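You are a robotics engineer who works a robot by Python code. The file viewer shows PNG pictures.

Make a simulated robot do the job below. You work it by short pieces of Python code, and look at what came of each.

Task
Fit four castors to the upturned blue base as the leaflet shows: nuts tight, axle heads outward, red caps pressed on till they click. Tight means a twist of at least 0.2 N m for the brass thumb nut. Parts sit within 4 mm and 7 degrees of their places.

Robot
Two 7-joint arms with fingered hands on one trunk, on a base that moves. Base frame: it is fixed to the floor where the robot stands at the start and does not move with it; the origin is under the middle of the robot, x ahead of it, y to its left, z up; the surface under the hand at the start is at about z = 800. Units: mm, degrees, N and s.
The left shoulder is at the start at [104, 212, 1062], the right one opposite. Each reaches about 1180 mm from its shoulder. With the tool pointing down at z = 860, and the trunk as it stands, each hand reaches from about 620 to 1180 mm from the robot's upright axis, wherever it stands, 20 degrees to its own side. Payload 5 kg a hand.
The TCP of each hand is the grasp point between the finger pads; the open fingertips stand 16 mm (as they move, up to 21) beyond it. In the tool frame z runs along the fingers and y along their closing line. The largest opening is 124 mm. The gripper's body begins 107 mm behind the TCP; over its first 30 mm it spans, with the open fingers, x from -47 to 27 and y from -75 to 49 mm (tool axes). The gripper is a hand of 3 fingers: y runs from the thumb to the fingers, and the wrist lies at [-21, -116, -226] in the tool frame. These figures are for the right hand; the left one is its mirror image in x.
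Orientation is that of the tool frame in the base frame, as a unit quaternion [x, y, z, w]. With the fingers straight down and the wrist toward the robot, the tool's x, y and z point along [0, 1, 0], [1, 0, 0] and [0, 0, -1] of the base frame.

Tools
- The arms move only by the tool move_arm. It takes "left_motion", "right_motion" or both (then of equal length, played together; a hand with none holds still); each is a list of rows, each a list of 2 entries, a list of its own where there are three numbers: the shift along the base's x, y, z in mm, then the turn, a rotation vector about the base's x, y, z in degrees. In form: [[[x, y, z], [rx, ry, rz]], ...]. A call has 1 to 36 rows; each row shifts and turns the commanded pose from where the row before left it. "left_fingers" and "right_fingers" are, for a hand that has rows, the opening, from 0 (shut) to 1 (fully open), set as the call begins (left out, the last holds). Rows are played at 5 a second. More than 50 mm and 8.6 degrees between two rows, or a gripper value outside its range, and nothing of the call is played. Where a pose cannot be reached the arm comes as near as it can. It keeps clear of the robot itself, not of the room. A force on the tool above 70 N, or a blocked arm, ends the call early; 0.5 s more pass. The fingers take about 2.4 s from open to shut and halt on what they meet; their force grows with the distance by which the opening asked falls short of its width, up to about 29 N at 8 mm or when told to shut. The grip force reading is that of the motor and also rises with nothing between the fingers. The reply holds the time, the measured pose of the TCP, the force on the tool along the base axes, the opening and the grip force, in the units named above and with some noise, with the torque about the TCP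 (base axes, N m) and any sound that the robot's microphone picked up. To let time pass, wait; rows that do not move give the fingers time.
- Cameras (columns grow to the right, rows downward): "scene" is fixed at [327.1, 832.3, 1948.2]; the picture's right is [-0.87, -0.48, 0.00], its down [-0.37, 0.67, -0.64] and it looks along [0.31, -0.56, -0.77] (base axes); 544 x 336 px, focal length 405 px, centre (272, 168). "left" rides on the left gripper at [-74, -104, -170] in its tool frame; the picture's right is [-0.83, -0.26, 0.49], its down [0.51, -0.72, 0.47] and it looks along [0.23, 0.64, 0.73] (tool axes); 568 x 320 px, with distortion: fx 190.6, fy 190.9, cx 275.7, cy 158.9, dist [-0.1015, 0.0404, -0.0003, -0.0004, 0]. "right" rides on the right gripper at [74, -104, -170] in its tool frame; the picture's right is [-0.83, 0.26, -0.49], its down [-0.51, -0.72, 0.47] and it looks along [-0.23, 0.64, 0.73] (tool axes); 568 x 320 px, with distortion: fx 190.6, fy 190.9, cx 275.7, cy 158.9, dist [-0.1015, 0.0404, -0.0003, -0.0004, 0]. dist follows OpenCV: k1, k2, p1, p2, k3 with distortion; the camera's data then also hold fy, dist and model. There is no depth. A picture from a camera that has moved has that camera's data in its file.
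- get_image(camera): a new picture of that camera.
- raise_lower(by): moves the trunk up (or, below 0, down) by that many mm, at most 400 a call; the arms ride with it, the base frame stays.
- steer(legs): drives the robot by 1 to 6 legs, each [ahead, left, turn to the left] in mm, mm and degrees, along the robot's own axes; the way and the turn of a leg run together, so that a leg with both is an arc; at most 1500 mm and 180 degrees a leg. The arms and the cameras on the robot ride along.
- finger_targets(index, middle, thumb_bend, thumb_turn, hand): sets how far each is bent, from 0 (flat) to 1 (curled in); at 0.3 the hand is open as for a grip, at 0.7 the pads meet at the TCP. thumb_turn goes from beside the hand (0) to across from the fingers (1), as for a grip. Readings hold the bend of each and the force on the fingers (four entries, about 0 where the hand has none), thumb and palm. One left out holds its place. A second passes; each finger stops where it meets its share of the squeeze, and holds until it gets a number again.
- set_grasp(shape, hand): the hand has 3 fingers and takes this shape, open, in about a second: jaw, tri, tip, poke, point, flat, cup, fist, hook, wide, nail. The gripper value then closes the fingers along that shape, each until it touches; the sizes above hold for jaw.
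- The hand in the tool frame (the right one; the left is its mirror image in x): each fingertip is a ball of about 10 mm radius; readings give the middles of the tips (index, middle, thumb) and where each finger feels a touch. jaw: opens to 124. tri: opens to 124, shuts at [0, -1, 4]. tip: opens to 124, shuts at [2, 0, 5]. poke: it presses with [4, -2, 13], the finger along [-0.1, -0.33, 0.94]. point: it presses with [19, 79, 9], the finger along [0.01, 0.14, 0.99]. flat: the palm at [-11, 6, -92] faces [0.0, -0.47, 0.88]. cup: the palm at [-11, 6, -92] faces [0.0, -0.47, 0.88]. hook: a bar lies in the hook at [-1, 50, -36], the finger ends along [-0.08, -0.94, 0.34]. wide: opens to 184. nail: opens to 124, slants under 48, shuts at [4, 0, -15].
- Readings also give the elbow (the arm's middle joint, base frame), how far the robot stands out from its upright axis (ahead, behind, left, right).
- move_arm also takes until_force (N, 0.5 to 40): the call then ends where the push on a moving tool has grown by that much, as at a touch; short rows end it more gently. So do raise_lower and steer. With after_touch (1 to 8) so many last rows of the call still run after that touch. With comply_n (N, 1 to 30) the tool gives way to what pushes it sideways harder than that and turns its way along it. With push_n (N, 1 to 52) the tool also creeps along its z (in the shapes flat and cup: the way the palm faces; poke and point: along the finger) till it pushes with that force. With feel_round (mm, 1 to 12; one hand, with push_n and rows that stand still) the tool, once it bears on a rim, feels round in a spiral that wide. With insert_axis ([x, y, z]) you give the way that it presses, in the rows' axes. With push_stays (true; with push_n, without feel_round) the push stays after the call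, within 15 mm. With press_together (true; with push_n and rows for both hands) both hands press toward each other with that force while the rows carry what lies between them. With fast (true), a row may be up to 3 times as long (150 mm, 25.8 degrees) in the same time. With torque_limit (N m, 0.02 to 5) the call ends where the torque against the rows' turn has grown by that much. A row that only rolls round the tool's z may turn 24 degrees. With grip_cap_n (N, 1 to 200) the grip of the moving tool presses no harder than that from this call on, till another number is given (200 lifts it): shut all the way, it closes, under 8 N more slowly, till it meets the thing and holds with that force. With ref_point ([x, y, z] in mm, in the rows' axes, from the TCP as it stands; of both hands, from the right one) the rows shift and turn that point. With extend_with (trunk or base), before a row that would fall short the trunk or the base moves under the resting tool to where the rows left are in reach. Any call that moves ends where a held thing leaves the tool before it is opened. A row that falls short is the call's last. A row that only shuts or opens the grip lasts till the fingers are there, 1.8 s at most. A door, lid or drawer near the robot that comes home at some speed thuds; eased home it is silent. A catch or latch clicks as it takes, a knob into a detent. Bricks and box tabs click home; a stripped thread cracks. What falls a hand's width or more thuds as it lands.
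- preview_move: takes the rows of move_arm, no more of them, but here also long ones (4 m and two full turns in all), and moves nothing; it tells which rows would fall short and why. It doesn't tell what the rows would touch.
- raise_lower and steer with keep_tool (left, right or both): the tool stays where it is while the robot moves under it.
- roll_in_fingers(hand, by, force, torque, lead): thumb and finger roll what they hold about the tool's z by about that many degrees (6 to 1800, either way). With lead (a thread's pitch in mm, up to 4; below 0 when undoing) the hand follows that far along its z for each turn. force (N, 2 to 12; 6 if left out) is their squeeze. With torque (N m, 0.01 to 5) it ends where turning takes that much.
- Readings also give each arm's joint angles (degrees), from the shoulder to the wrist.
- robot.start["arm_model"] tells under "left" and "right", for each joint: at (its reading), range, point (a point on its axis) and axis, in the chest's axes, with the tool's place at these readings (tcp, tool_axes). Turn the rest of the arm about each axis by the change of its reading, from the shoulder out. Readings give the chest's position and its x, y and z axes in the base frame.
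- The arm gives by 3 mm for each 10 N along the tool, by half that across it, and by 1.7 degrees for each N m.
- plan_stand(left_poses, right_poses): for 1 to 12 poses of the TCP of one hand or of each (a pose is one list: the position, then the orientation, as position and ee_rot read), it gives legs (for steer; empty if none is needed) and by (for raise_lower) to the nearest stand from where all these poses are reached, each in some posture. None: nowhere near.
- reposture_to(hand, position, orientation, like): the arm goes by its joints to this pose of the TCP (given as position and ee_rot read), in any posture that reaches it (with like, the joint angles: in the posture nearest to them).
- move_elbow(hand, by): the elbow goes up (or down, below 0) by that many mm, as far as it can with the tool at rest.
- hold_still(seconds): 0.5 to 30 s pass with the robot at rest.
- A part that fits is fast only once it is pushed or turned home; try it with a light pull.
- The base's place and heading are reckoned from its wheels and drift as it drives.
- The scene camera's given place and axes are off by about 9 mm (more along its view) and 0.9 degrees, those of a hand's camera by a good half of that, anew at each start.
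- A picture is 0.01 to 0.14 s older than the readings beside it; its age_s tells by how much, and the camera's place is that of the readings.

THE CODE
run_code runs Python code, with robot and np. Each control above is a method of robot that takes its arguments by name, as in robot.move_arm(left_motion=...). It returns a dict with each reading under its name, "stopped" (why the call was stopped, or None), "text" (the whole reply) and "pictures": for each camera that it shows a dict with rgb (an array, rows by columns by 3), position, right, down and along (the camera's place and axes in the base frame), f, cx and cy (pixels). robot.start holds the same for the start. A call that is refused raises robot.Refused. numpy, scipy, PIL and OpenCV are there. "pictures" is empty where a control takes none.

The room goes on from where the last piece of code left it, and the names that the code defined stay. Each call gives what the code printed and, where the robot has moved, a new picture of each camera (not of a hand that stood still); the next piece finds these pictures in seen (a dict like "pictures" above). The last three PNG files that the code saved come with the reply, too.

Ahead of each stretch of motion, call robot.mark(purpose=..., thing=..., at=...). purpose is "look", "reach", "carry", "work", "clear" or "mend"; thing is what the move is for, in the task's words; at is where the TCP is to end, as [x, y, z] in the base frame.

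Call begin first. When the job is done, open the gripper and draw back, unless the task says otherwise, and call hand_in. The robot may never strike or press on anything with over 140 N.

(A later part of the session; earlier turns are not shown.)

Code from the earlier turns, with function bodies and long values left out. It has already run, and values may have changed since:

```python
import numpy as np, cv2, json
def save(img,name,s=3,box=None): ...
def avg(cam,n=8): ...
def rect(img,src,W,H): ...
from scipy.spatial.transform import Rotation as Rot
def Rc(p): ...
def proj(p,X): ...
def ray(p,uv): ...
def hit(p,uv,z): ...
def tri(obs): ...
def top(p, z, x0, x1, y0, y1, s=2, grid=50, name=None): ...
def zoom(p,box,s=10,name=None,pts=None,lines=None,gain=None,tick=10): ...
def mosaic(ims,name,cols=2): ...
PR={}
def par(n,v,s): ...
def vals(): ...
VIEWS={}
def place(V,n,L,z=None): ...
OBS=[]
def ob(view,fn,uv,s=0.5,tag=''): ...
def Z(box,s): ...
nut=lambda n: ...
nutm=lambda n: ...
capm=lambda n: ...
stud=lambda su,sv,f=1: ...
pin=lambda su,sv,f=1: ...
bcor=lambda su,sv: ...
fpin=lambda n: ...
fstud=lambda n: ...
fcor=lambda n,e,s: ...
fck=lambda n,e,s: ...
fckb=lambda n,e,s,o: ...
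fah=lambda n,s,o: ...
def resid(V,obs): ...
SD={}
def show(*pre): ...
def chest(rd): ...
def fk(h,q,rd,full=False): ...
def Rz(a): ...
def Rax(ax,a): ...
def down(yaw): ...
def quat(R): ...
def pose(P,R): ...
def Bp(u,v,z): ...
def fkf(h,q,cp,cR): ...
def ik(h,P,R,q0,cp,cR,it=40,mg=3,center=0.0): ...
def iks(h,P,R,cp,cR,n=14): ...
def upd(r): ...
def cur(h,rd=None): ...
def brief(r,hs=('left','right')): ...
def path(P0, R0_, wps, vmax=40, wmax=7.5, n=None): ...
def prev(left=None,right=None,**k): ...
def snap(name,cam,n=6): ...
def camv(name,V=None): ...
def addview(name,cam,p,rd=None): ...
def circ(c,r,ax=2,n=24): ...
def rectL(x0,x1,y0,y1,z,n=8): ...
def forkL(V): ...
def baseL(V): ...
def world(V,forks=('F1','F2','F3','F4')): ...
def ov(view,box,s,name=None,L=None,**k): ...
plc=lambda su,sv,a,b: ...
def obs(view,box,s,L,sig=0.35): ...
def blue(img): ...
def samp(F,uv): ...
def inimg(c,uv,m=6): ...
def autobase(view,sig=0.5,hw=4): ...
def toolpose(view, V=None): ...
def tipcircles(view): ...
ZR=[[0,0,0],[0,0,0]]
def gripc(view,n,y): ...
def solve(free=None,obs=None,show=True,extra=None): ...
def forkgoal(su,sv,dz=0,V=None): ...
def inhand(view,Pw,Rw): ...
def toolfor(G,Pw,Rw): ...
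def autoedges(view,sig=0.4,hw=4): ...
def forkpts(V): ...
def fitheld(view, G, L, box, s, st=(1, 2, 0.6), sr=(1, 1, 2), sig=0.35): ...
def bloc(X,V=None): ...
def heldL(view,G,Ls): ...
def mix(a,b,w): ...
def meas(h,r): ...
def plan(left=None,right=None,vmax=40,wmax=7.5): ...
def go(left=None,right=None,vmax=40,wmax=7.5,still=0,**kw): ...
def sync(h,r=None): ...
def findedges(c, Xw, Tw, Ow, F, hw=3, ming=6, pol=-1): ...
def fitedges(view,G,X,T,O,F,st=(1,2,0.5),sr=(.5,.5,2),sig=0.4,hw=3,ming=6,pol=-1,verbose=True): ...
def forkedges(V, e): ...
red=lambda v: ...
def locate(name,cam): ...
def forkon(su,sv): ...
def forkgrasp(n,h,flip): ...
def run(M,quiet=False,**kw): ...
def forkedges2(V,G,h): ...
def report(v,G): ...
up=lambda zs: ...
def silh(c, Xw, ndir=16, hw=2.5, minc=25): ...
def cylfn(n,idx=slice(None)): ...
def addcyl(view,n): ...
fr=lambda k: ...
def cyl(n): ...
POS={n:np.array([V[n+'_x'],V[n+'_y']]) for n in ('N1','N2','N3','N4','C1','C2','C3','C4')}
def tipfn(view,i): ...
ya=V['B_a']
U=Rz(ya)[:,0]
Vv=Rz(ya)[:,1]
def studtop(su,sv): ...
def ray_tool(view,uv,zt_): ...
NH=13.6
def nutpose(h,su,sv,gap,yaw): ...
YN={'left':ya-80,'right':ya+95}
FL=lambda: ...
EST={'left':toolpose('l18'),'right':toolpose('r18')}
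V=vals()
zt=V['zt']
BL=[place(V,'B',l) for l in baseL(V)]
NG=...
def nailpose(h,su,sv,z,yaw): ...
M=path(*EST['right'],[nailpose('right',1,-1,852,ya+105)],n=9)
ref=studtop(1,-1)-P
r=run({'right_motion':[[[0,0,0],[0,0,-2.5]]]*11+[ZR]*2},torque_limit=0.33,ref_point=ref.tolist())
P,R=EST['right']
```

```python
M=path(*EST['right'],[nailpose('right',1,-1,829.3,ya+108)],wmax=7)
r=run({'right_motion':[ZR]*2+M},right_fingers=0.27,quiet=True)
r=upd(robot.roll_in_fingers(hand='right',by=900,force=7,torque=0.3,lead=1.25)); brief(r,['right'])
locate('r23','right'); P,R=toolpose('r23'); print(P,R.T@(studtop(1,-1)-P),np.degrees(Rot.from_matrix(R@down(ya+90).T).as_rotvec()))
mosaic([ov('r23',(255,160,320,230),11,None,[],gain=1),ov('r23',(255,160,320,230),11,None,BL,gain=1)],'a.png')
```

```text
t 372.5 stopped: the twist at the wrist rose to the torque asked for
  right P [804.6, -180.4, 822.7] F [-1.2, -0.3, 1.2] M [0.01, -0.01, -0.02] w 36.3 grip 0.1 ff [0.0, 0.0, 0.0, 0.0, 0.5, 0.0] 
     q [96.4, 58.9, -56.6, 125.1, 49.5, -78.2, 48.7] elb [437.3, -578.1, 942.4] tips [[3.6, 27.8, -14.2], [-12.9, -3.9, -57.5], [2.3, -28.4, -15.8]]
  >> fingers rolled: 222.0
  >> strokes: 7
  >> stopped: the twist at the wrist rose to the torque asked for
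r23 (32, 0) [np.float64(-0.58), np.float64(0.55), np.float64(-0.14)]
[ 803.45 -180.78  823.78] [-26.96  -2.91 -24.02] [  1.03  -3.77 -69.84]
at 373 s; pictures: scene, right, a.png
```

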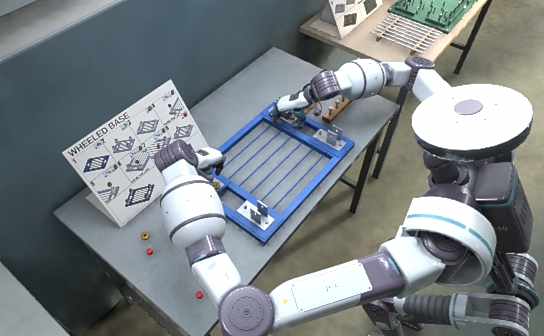

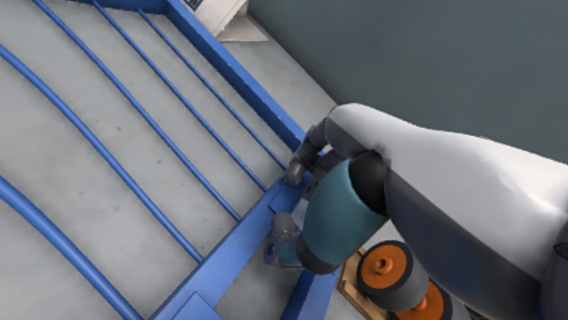

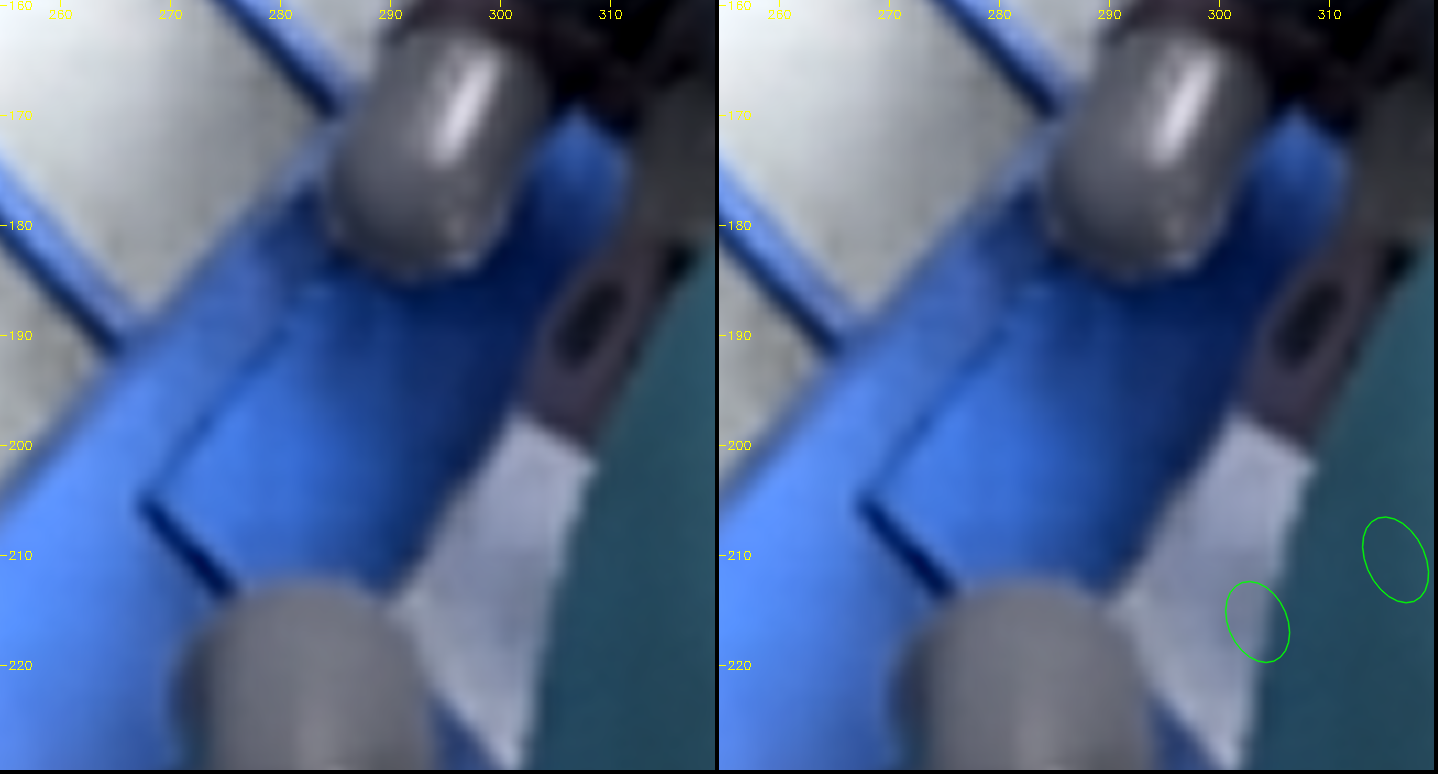

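```python
print(r['text'])
addview('s23','scene',avg('scene',8))
print(autobase('s23'),autoedges('s23'))
a=ov('s14',(160,80,370,260),4,None,BL); b=ov('s23',(160,80,370,260),4,None,BL); mosaic([a,b],'a.png')
ov('r23',(0,0,568,320),3,'b.png',BL+[place(V,'B',np.linspace([(k-2.5)*50,-157,3],[(k-2.5)*50,157,3],20)) for k in range(6)]);
locate('l33','left')
ov('l33',(200,0,568,320),4,'c.png',BL+FL());
```

```text
time: 372.5
left_position: [863.0, 232.9, 904.6]
left_ee_rot: [0.999, 0.039, 0.001, -0.001]
left_ft_force: [-0.4, 0.0, -0.3]
left_mean force: [0.0, 0.07, -0.25]
left_moment: [0.04, 0.01, 0.02]
left_gripper_width: 39.0
left_finger_force: 0.1
left_shape: nail
left_bend: [0.69, 0.93, 0.5, 1.0]
left_finger forces: [0.0, 0.0, 0.1, 0.0, 0.0, 0.1]
left_fingertips: [[-4.0, 29.1, -15.7], [13.0, -5.2, -56.9], [-3.2, -30.1, -16.5]]
left_joint angles: [127.0, 52.3, -81.8, 91.6, 117.1, -72.6, -48.6]
left_elbow: [509.4, 596.5, 1067.6]
right_position: [804.6, -180.4, 822.7]
right_ee_rot: [0.638, 0.769, 0.011, 0.029]
right_ft_force: [-1.2, -0.3, 1.2]
right_mean force: [0.23, 0.33, 1.12]
right_moment: [0.01, -0.01, -0.02]
right_gripper_width: 36.3
right_finger_force: 0.1
right_shape: nail
right_bend: [0.7, 0.93, 0.5, 1.0]
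right_finger forces: [0.0, 0.0, 0.0, 0.0, 0.5, 0.0]
right_fingertips: [[3.6, 27.8, -14.2], [-12.9, -3.9, -57.5], [2.3, -28.4, -15.8]]
right_touch: [-, -, [-2.3, -19.8, -6.0]]
right_joint angles: [96.4, 58.9, -56.6, 125.1, 49.5, -78.2, 48.7]
right_elbow: [437.3, -578.1, 942.4]
trunk travel left (down, up): [-254.0, 310.0]
robot x, y, heading: [89.9, 27.8, 0.0]
stands out: [845.0, 300.0, 654.0, 696.0]
chest position: [177.0, 29.5, 1076.9]
chest axes: [[0.7965, 0.0017, -0.6047], [-0.0021, 1.0, 0.0], [0.6047, 0.0013, 0.7965]]
fingers rolled: 222.0
strokes: 7
stopped: the twist at the wrist rose to the torque asked for
50 9
l33 (59, 0) [np.float64(2.08), np.float64(-0.98), np.float64(-1.19)]
at 373 s; pictures: a.png, b.png, c.png
```

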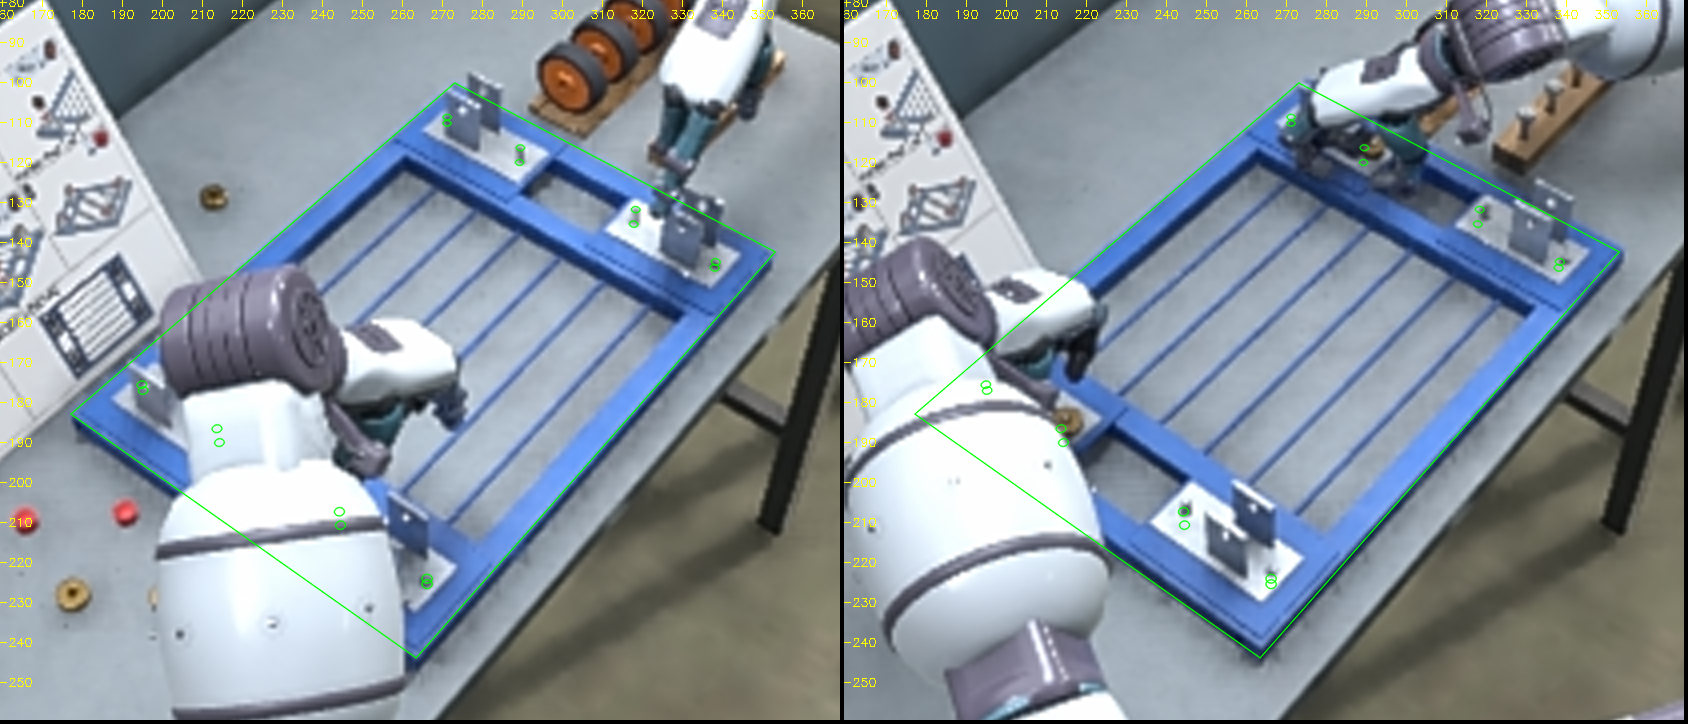

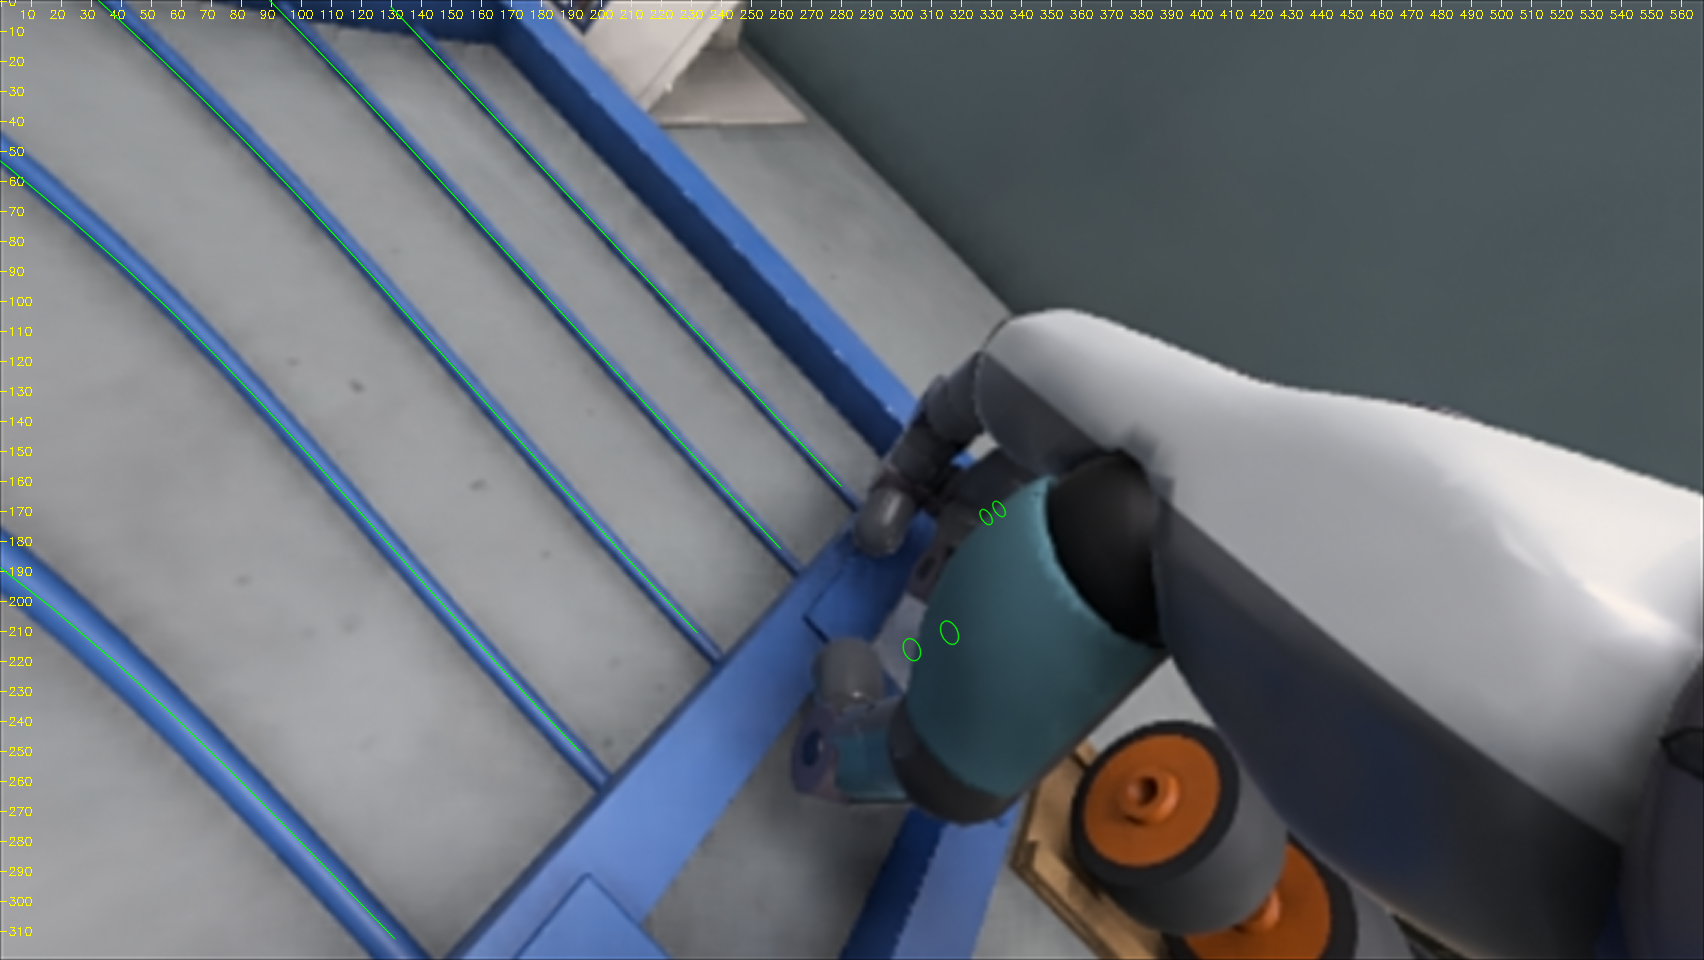

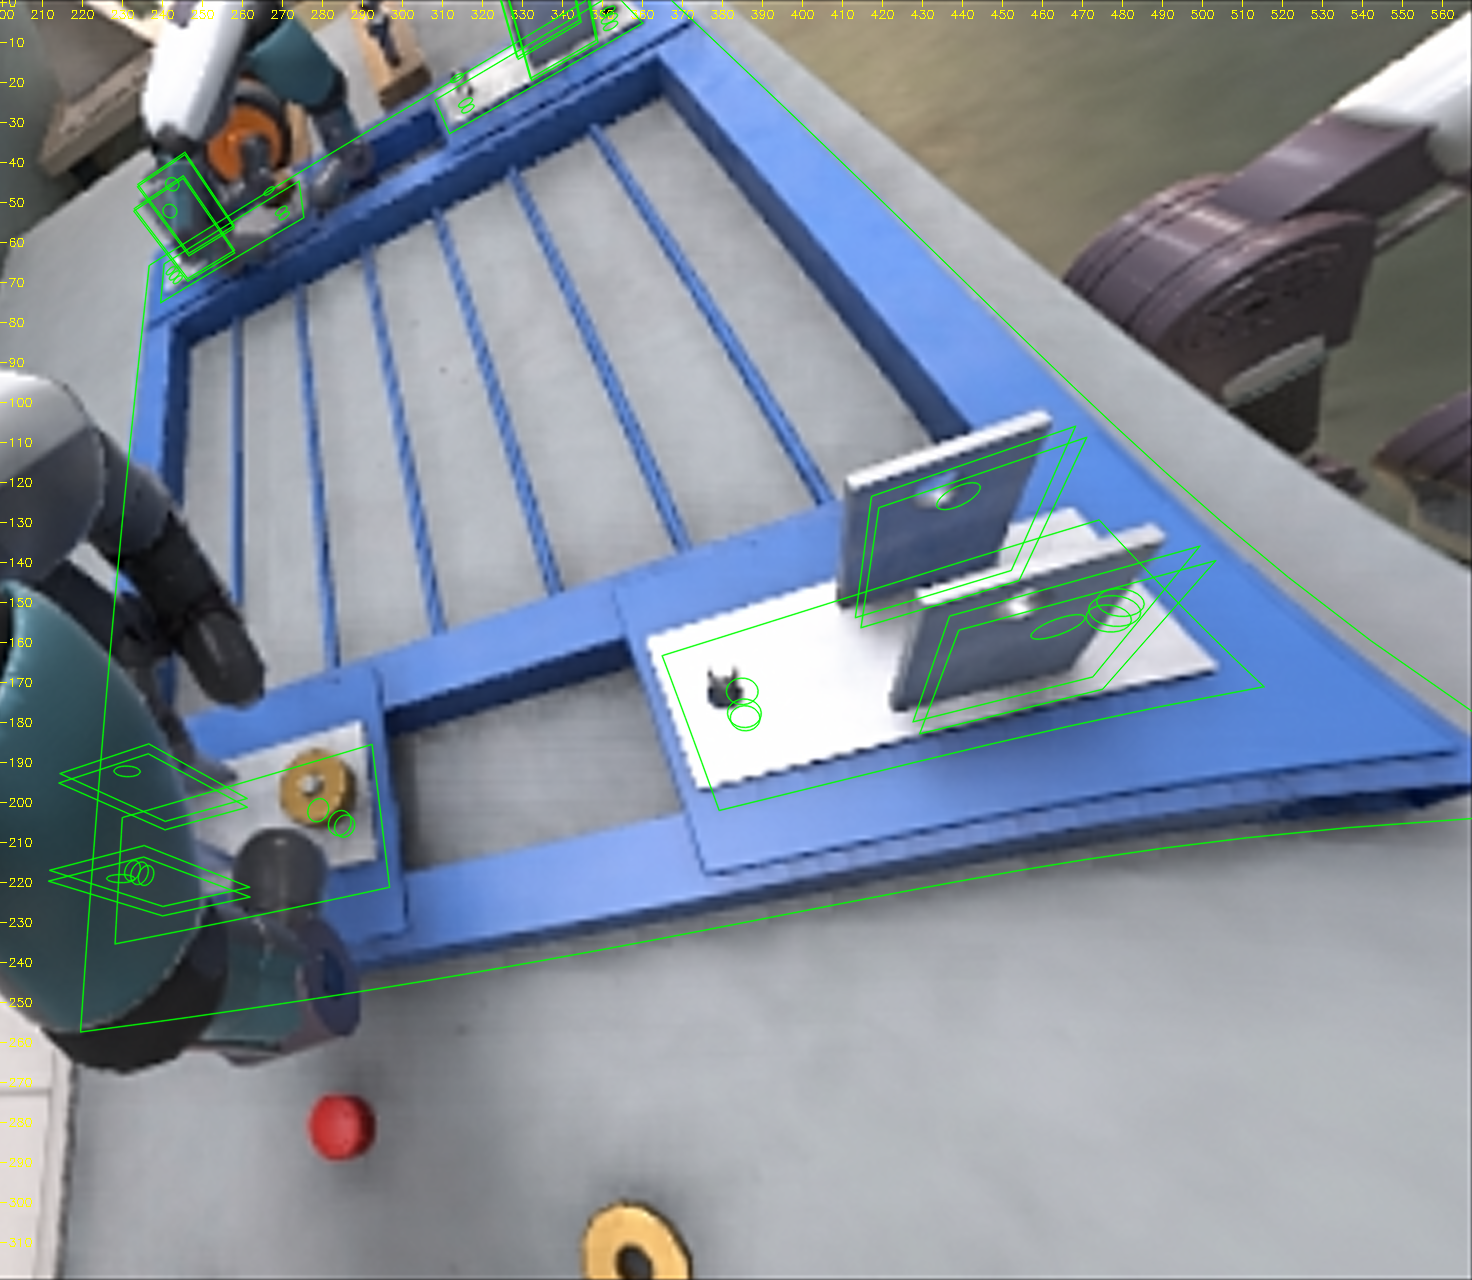

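```python
B_old=[PR[k][0] for k in('B_x','B_y','B_a')]
OLD=list(OBS); OBS[:]=[]
def refresh():
    global V,ya,U,Vv,BL,zt
    V=vals(); ya=V['B_a']; U=Rz(ya)[:,0]; Vv=Rz(ya)[:,1]; BL=[place(V,'B',l) for l in baseL(V)]; zt=V['zt']
def refit_base(views,s=(5,5,0.5),reps=3):
    for k,sg in zip(('B_x','B_y','B_a'),s): PR[k][1:]=[PR[k][0],sg]
    for i in range(reps):
        n=[(int(autobase(v)),autoedges(v)) for v in views]
        solve(free=lambda k:k in('B_x','B_y','B_a') or k.startswith(tuple('v'+v+'_' for v in views)),obs=[o for o in OBS if o[0] in views],show=i==reps-1)
    refresh(); print(n,[round(V[k],2) for k in('B_x','B_y','B_a')],[round(SD[k],2) for k in('B_x','B_y','B_a')])
PR['B_x'][0]+=0.5; PR['B_y'][0]-=8.5
obs('l33',(200,0),4,[(plc(-1,1,0,1),(706,873),'pl'),(plc(-1,1,1,1),(1459,748),'pl'),(plc(1,1,0,0),(375,668),'pl'),(plc(1,1,0,1),(406,929),'pl'),(stud(1,1,1),(311,784),'stud')],0.6)
obs('r23',(0,0),3,[(plc(1,-1,0,0),(806,619),'pl'),(plc(-1,-1,0,0),(588,874),'pl')],0.6)
solve(free=lambda k:k in('B_x','B_y','B_a'),obs=[o for o in OBS],show=False)
refit_base(['l33','r23','s23']); print(B_old)
ov('l33',(200,0,568,320),4,'a.png',BL+FL());
addview('s23b','scene',VIEWS['s23']['p'])
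mosaic([ov('s0',(280,60,370,135),9,None,[]),ov('s23',(280,60,370,135),9,None,[])],'b.png')
```

```text
cost 14.5 n 195 extra []
[(61, 11), (40, 0), (56, 13)] [np.float64(772.83), np.float64(5.25), np.float64(-10.14)] [np.float64(0.22), np.float64(0.35), np.float64(0.05)]
[np.float64(772.7818298784003), np.float64(15.511147555201795), np.float64(-9.338945844615086)]
at 373 s; pictures: a.png, b.png
```

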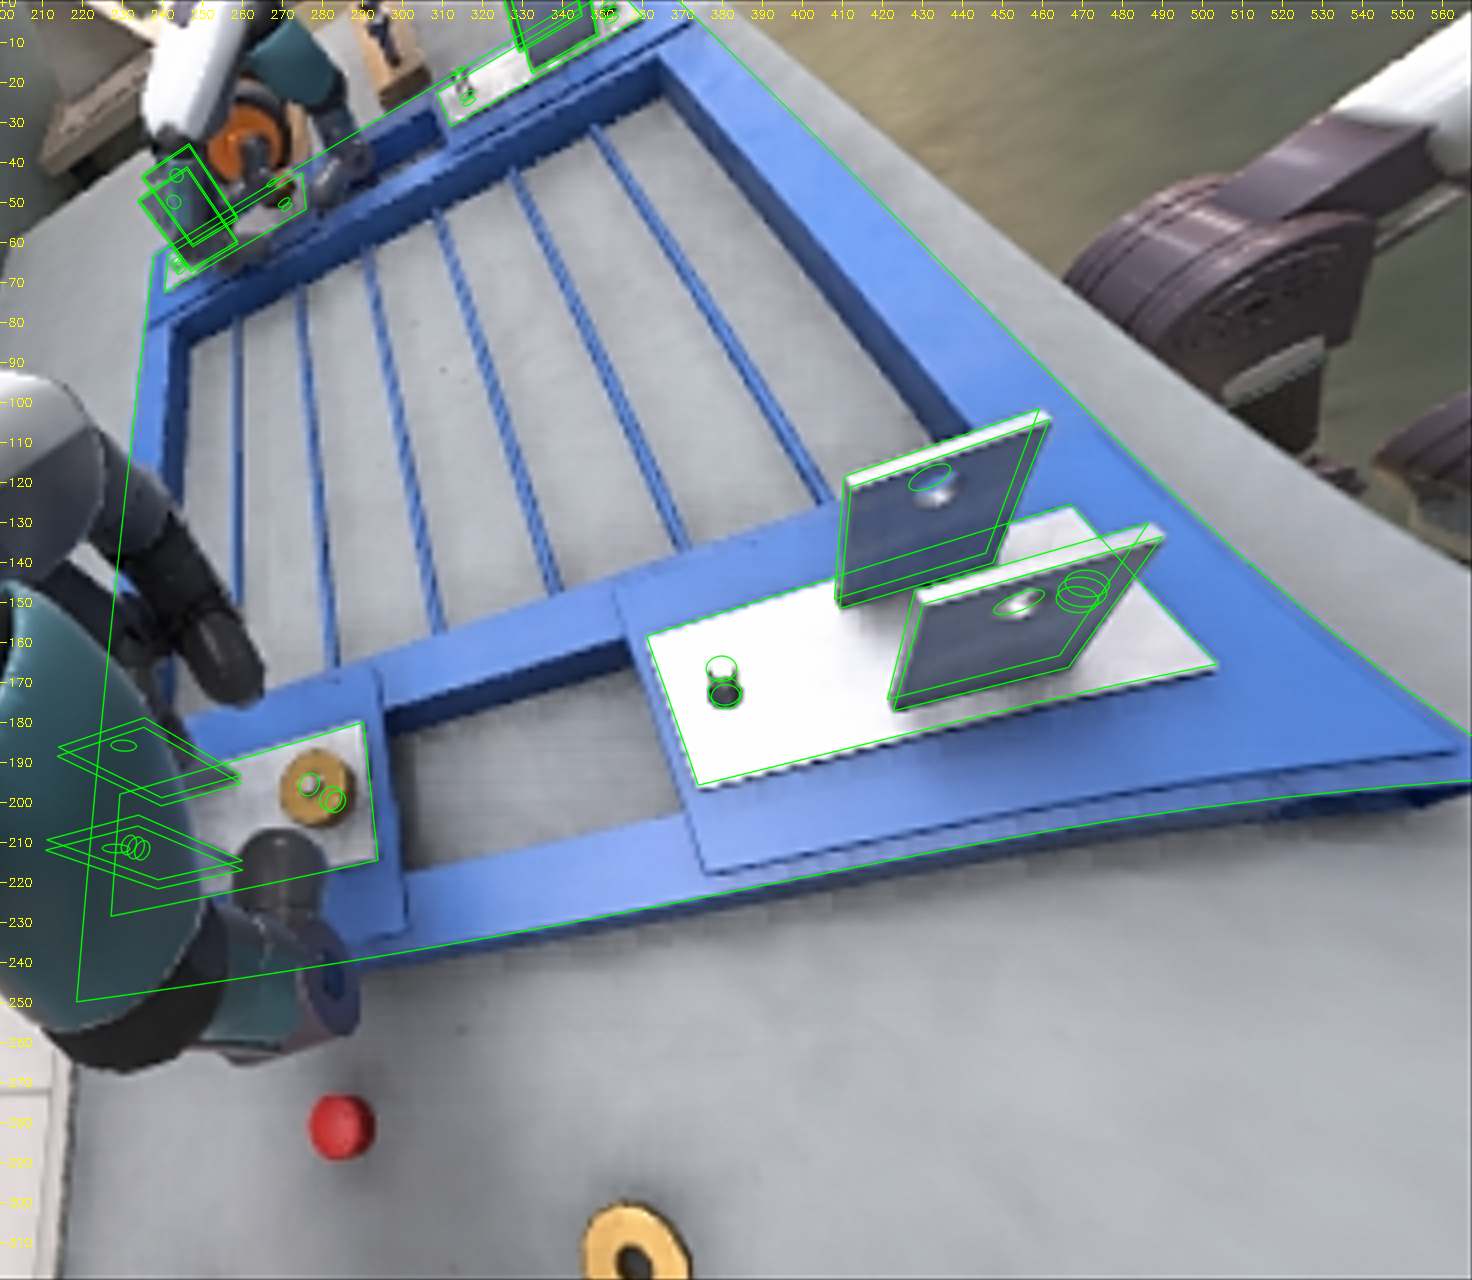

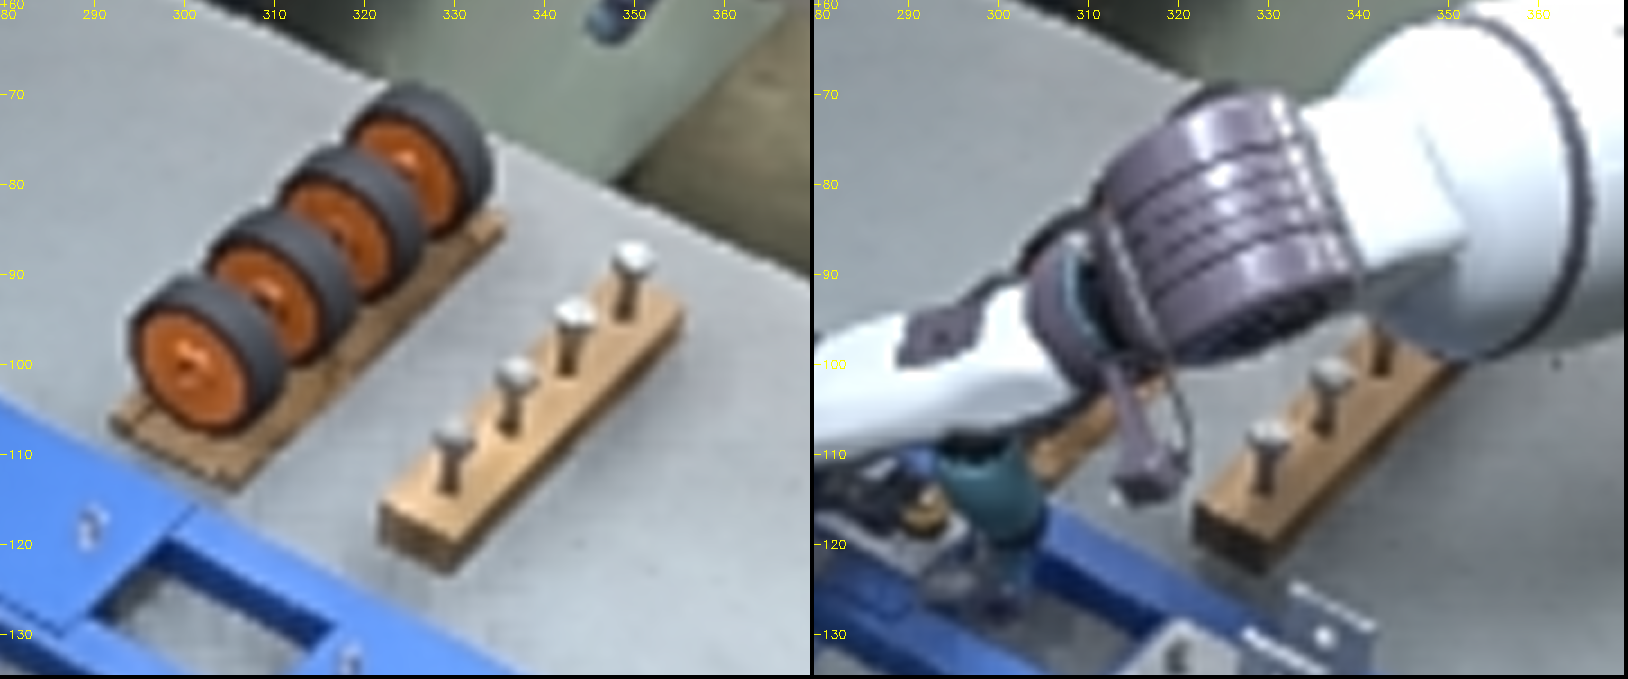

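```python
EST['right']=toolpose('r23'); P,R=EST['right']
robot.mark(purpose='mend',thing='brass thumb nut',at=nailpose('right',1,-1,829,ya+108)[0].tolist())
tg=nailpose('right',1,-1,862,ya+108)
W=[(P+[-2,2,30],R),(P+[-4,0,68],Rz(8)@R),(tg[0]+[-3,8,33],Rz(-22)@tg[1]),tg]
r=go(right=W,vmax=22,right_fingers=0.29,still=1)
snap('r24','right'); refit_base(['l33','r24'],(0.5,0.5,0.1)); P,R=EST['right']=toolpose('r24'); print(P,R.T@(studtop(1,-1)-P))
mosaic([ov('r24',(245,170,310,240),11,None,[],gain=1),ov('r24',(245,170,310,240),11,None,BL,gain=1)],'a.png')
```

```text
right aim [ 804.88 -217.65  862.  ] off [ 1.62 -0.15 -0.3 ] cam off [ 1.59 -0.18  0.72] ang [ 0.28  0.03 -0.06]
t 376.1 stopped: None
  right P [806.5, -217.8, 861.7] F [-0.5, -0.5, -0.4] M [-0.01, 0.03, 0.03] w 34.9 grip 0.0 ff [0.0, 0.0, 0.0, 0.1, 0.0, 0.1] 
     q [101.1, 53.1, -50.6, 96.4, 108.4, -89.5, -56.7] elb [484.3, -549.3, 951.8] tips [[3.5, 27.9, -14.1], [-12.9, -3.9, -57.5], [3.7, -28.0, -15.4]]
  >> right joints allow a turn about the tool's z of: [210.0, -120.0]
cost 8.2 n 128 extra []
[(61, 11), (37, 9)] [np.float64(772.97), np.float64(5.56), np.float64(-10.12)] [np.float64(0.34), np.float64(0.33), np.float64(0.05)]
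[ 806.97 -217.82  862.62] [ 5.59  0.87 14.16]
at 376 s; pictures: scene, right, a.png
```

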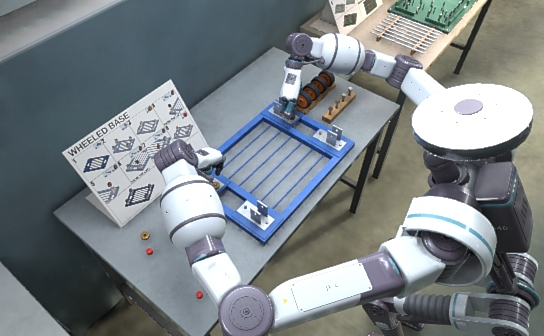

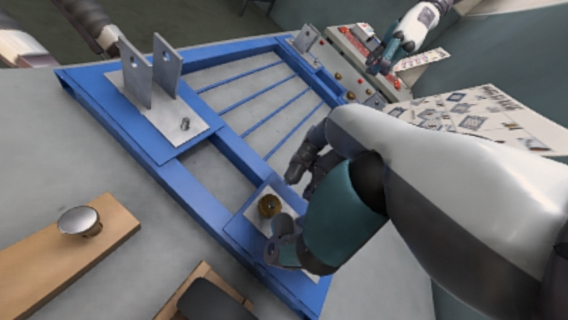

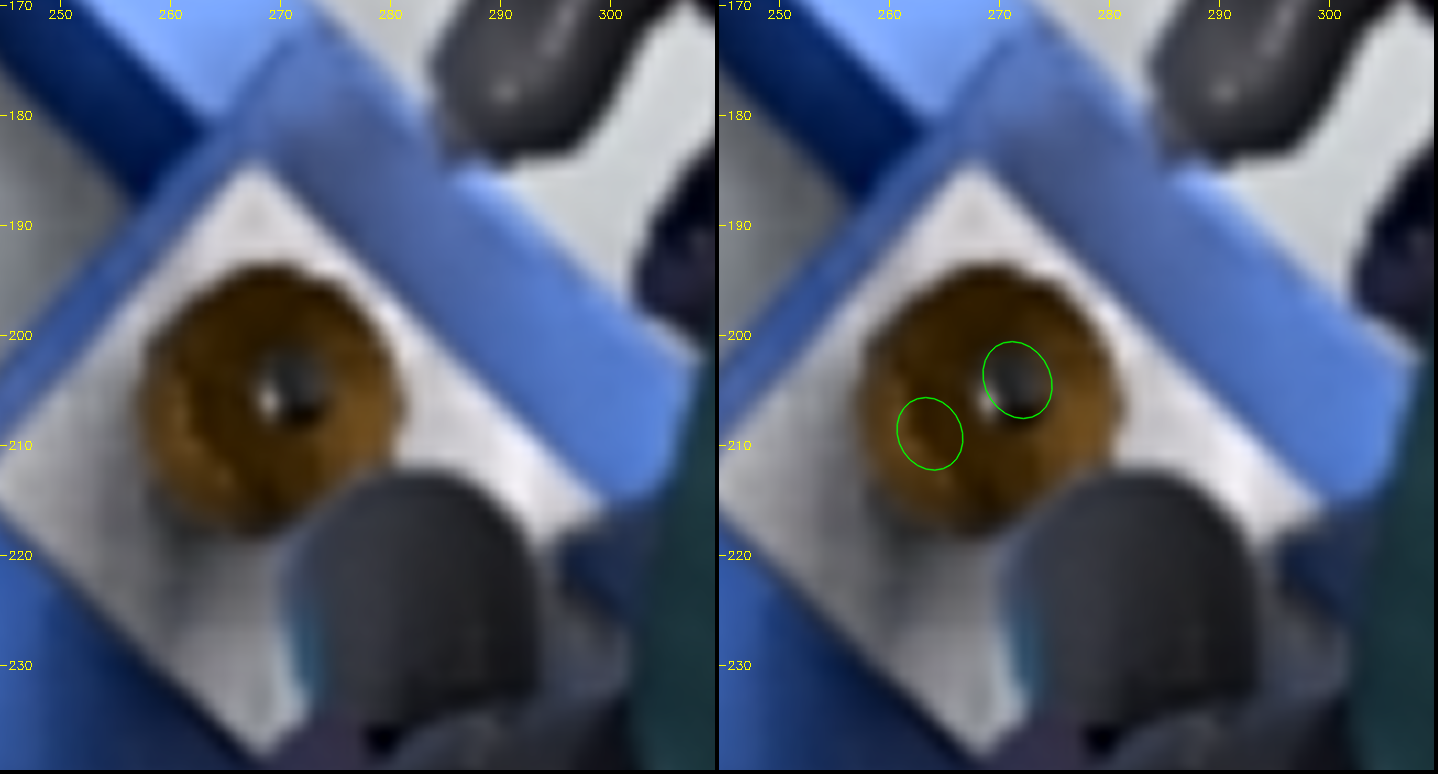

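```python
def tighten(h,su,sv,steps=11,lim=0.33):
    r=run({h+'_motion':[ZR]*7},grip_cap_n=20,**{h+'_fingers':0.0}); print(r.get(h+'_touch'))
    P,R=EST[h]; ref=R@np.array([-3.8 if h=='left' else 3.8,0,0])
    r=run({h+'_motion':[[[0,0,0],[0,0,-2.5]]]*steps+[ZR]*2},torque_limit=lim,ref_point=ref.tolist()); print(r.get(h+'_touch'))
    print('turned',np.degrees(Rot.from_matrix(EST[h][1]@R.T).as_rotvec())); return r
robot.mark(purpose='work',thing='brass thumb nut',at=nailpose('right',1,-1,828,ya+108)[0].tolist())
r=go(right=[nailpose('right',1,-1,845,ya+108),nailpose('right',1,-1,826,ya+108)],vmax=4,until_force=2.5); print(r.get('right_touch'))
r=tighten('right',1,-1)
```

```text
right aim [ 805.11 -217.32  826.  ] off [-1.81 -0.48  3.1 ] cam off [-1.7  -0.24  4.18] ang [-0.24  0.14 -0.26]
t 378.9 stopped: stopped in row 12 (right hand): the force on the tool changed by as much as was asked; the commanded pose now lies on the row's line, as far along as the tool got
  right P [803.3, -217.8, 829.1] F [0.3, 1.2, 1.7] M [-0.03, -0.02, -0.06] w 34.9 grip 0.1 ff [0.9, 0.0, 0.0, 0.0, 0.1, 0.0] 
     q [98.3, 53.4, -50.9, 97.0, 106.7, -87.8, -57.7] elb [476.2, -551.7, 940.0] tips [[3.5, 27.9, -14.1], [-12.9, -3.9, -57.5], [3.7, -28.0, -15.4]]
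  >> right joints allow a turn about the tool's z of: [210.0, -130.0]
  >> stopped in row 12 (right hand): the force on the tool changed by as much as was asked; the commanded pose now lies on the row's line, as far along as the tool got
[[9.4, 22.2, -4.0], None, None]
right aim [ 803.36 -217.68  829.64] off [ 0.34  0.38 -0.64] cam off [1.06 1.16 0.07] ang [-0.01 -0.06 -0.13]
t 381.4 stopped: None
  right P [803.7, -217.3, 829.0] F [-1.6, 2.9, -0.4] M [0.0, -0.01, -0.08] w 19.7 grip 19.6 ff [19.2, 0.0, 0.1, 0.1, 15.9, 0.0] 
     q [98.3, 53.3, -50.9, 97.0, 106.6, -87.7, -57.6] elb [474.3, -549.8, 937.1] tips [[5.0, 19.1, -14.1], [-13.5, -2.8, -71.1], [3.1, -20.8, -16.7]]
  >> right joints allow a turn about the tool's z of: [210.0, -130.0]
[[5.1, 13.4, -13.7], None, [1.0, -14.2, -16.3]]
right aim [ 803.62 -217.39  829.66] off [-0.62 -1.21 -0.86] cam off [ 0.52 -0.08 -0.6 ] ang [-0.04 -0.01  0.47]
t 384.4 stopped: None
  right P [803.0, -218.6, 828.8] F [1.0, 2.3, 0.3] M [0.02, 0.01, 0.2] w 18.7 grip 20.2 ff [19.2, 0.0, 0.1, 0.0, 16.1, 0.1] 
     q [95.0, 59.2, -49.5, 106.0, 96.6, -74.0, -31.1] elb [432.9, -578.9, 942.7] tips [[4.7, 17.9, -14.7], [-13.5, -2.8, -71.1], [0.3, -20.5, -16.8]]
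  >> right joints allow a turn about the tool's z of: [180.0, -150.0]
[[3.6, 11.8, -15.1], None, [2.9, -13.4, -17.3]]
turned [ -0.05   0.02 -27.05]
at 384 s; pictures: scene, right
```

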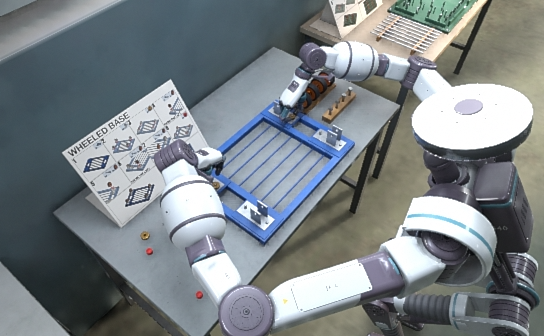

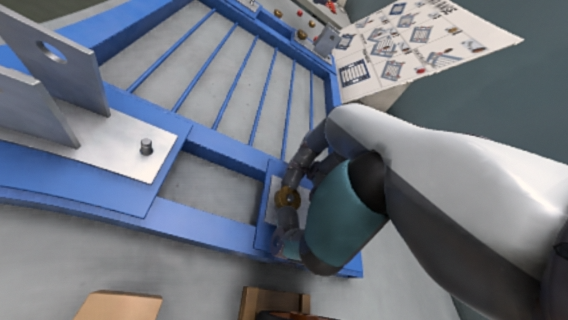

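```python
P,R=EST['right']; ref=R@np.array([3.8,0,0])
r=run({'right_motion':[ZR]*2+[[[0,0,0],[0,0,-1.5]]]*4+[ZR]*3},torque_limit=0.17,ref_point=ref.tolist(),grip_cap_n=25,right_fingers=0.0); print(r.get('right_touch'),r.get('right_mean force'))
print('turned',np.degrees(Rot.from_matrix(EST['right'][1]@R.T).as_rotvec()))
```

```text
right aim [ 803.57 -218.03  828.93] off [-1.07 -1.07 -0.03] cam off [-1.32 -1.69  0.5 ] ang [-0.02  0.07  0.11]
t 387.5 stopped: None
  right P [802.5, -219.1, 828.9] F [1.0, 3.9, -0.1] M [0.01, 0.05, 0.31] w 18.7 grip 24.7 ff [26.4, 0.0, 0.1, 0.0, 22.4, 0.0] 
     q [95.0, 60.6, -50.4, 107.9, 93.9, -71.2, -24.6] elb [425.6, -586.3, 948.0] tips [[4.7, 17.9, -14.7], [-13.5, -2.8, -71.1], [1.1, -21.0, -17.8]]
  >> right joints allow a turn about the tool's z of: [170.0, -160.0]
[[2.7, 12.0, -14.4], None, [3.8, -13.9, -18.3]] [1.79, 3.66, -0.04]
turned [ 0.04  0.1  -5.82]
at 388 s; pictures: scene, right
```

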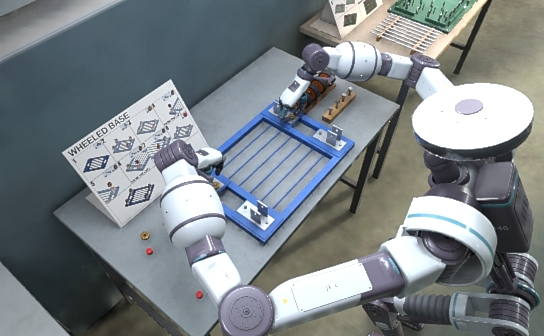

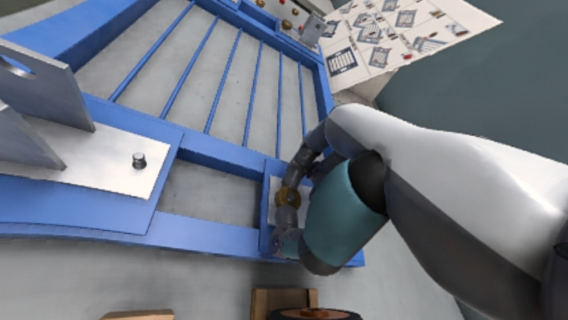

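```python
robot.mark(purpose='reach',thing='brass thumb nut',at=[POS['N3'][0],POS['N3'][1],796])
EST['left']=toolpose('l33')
Pr,Rr=EST['right']; Pl,Rl=EST['left']
def nailpick(n,z,R,h='left'): 
    P=np.r_[POS[n],0]-R@np.array([-3.8 if h=='left' else 3.8,0,0]); P[2]=z; return P,R
RN3=down(-80)
WR=[(Pr+[-2,0,35],Rz(8)@Rr),(Pr+[-3,-10,95],down(ya+90)),(np.array([800,-440,965]),down(ya+90))]
WL=[(Pl+[10,60,8],Rl),(nailpick('N3',870,RN3)[0]+[-12,-20,0],RN3),nailpick('N3',825,RN3)]
M=plan(left=WL,right=WR,vmax=32)
M={k:[ZR]*3+v for k,v in M.items()}
r=run(M,right_fingers=0.31,left_fingers=0.31)
snap('l34','left'); snap('r25','right')
ov('l34',(235,160,315,245),9,'a.png',[circ(np.r_[POS['N3'],zt+13.6],13.3),circ(np.r_[POS['N3'],zt+13.6],4)],gain=1);
ov('r25',(120,60,380,320),5,'b.png',[]);
```

```text
left aim [983.86 460.7  825.  ] off [ 0.94 -1.1  -0.3 ] cam off [ 0.6  -0.95  1.68] ang [-0.11 -0.07 -0.13]
right aim [ 800. -440.  965.] off [ 1.1 -1.9  1.7] cam off [ 0.25 -1.22  1.75] ang [ 0.09 -0.07 -0.53]
t 392.6 stopped: None
  left P [984.8, 459.6, 824.7] F [0.4, -0.7, -0.4] M [0.0, 0.04, 0.0] w 39.0 grip 0.0 ff [0.1, 0.0, 0.0, 0.1, 0.0, 0.1] 
     q [121.6, 46.9, -80.8, 50.7, 120.1, -83.5, -78.4] elb [544.9, 565.3, 1041.0] tips [[-4.0, 29.1, -15.7], [13.0, -5.2, -56.9], [-3.2, -30.1, -16.5]]
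  right P [801.1, -441.9, 966.7] F [0.4, 0.4, -0.1] M [0.01, 0.01, -0.01] w 40.1 grip 0.1 ff [0.1, 0.1, 0.1, 0.0, 0.0, 0.0] 
     q [103.9, 66.6, -42.2, 85.3, 111.8, -97.2, -57.3] elb [399.9, -608.7, 1010.0] tips [[4.0, 29.3, -15.0], [-13.0, -4.0, -57.7], [2.9, -31.0, -16.9]]
  >> left joints allow a turn about the tool's z of: [40.0, -240.0]
  >> right joints allow a turn about the tool's z of: [230.0, -110.0]
at 393 s; pictures: scene, right, left, a.png, b.png
```

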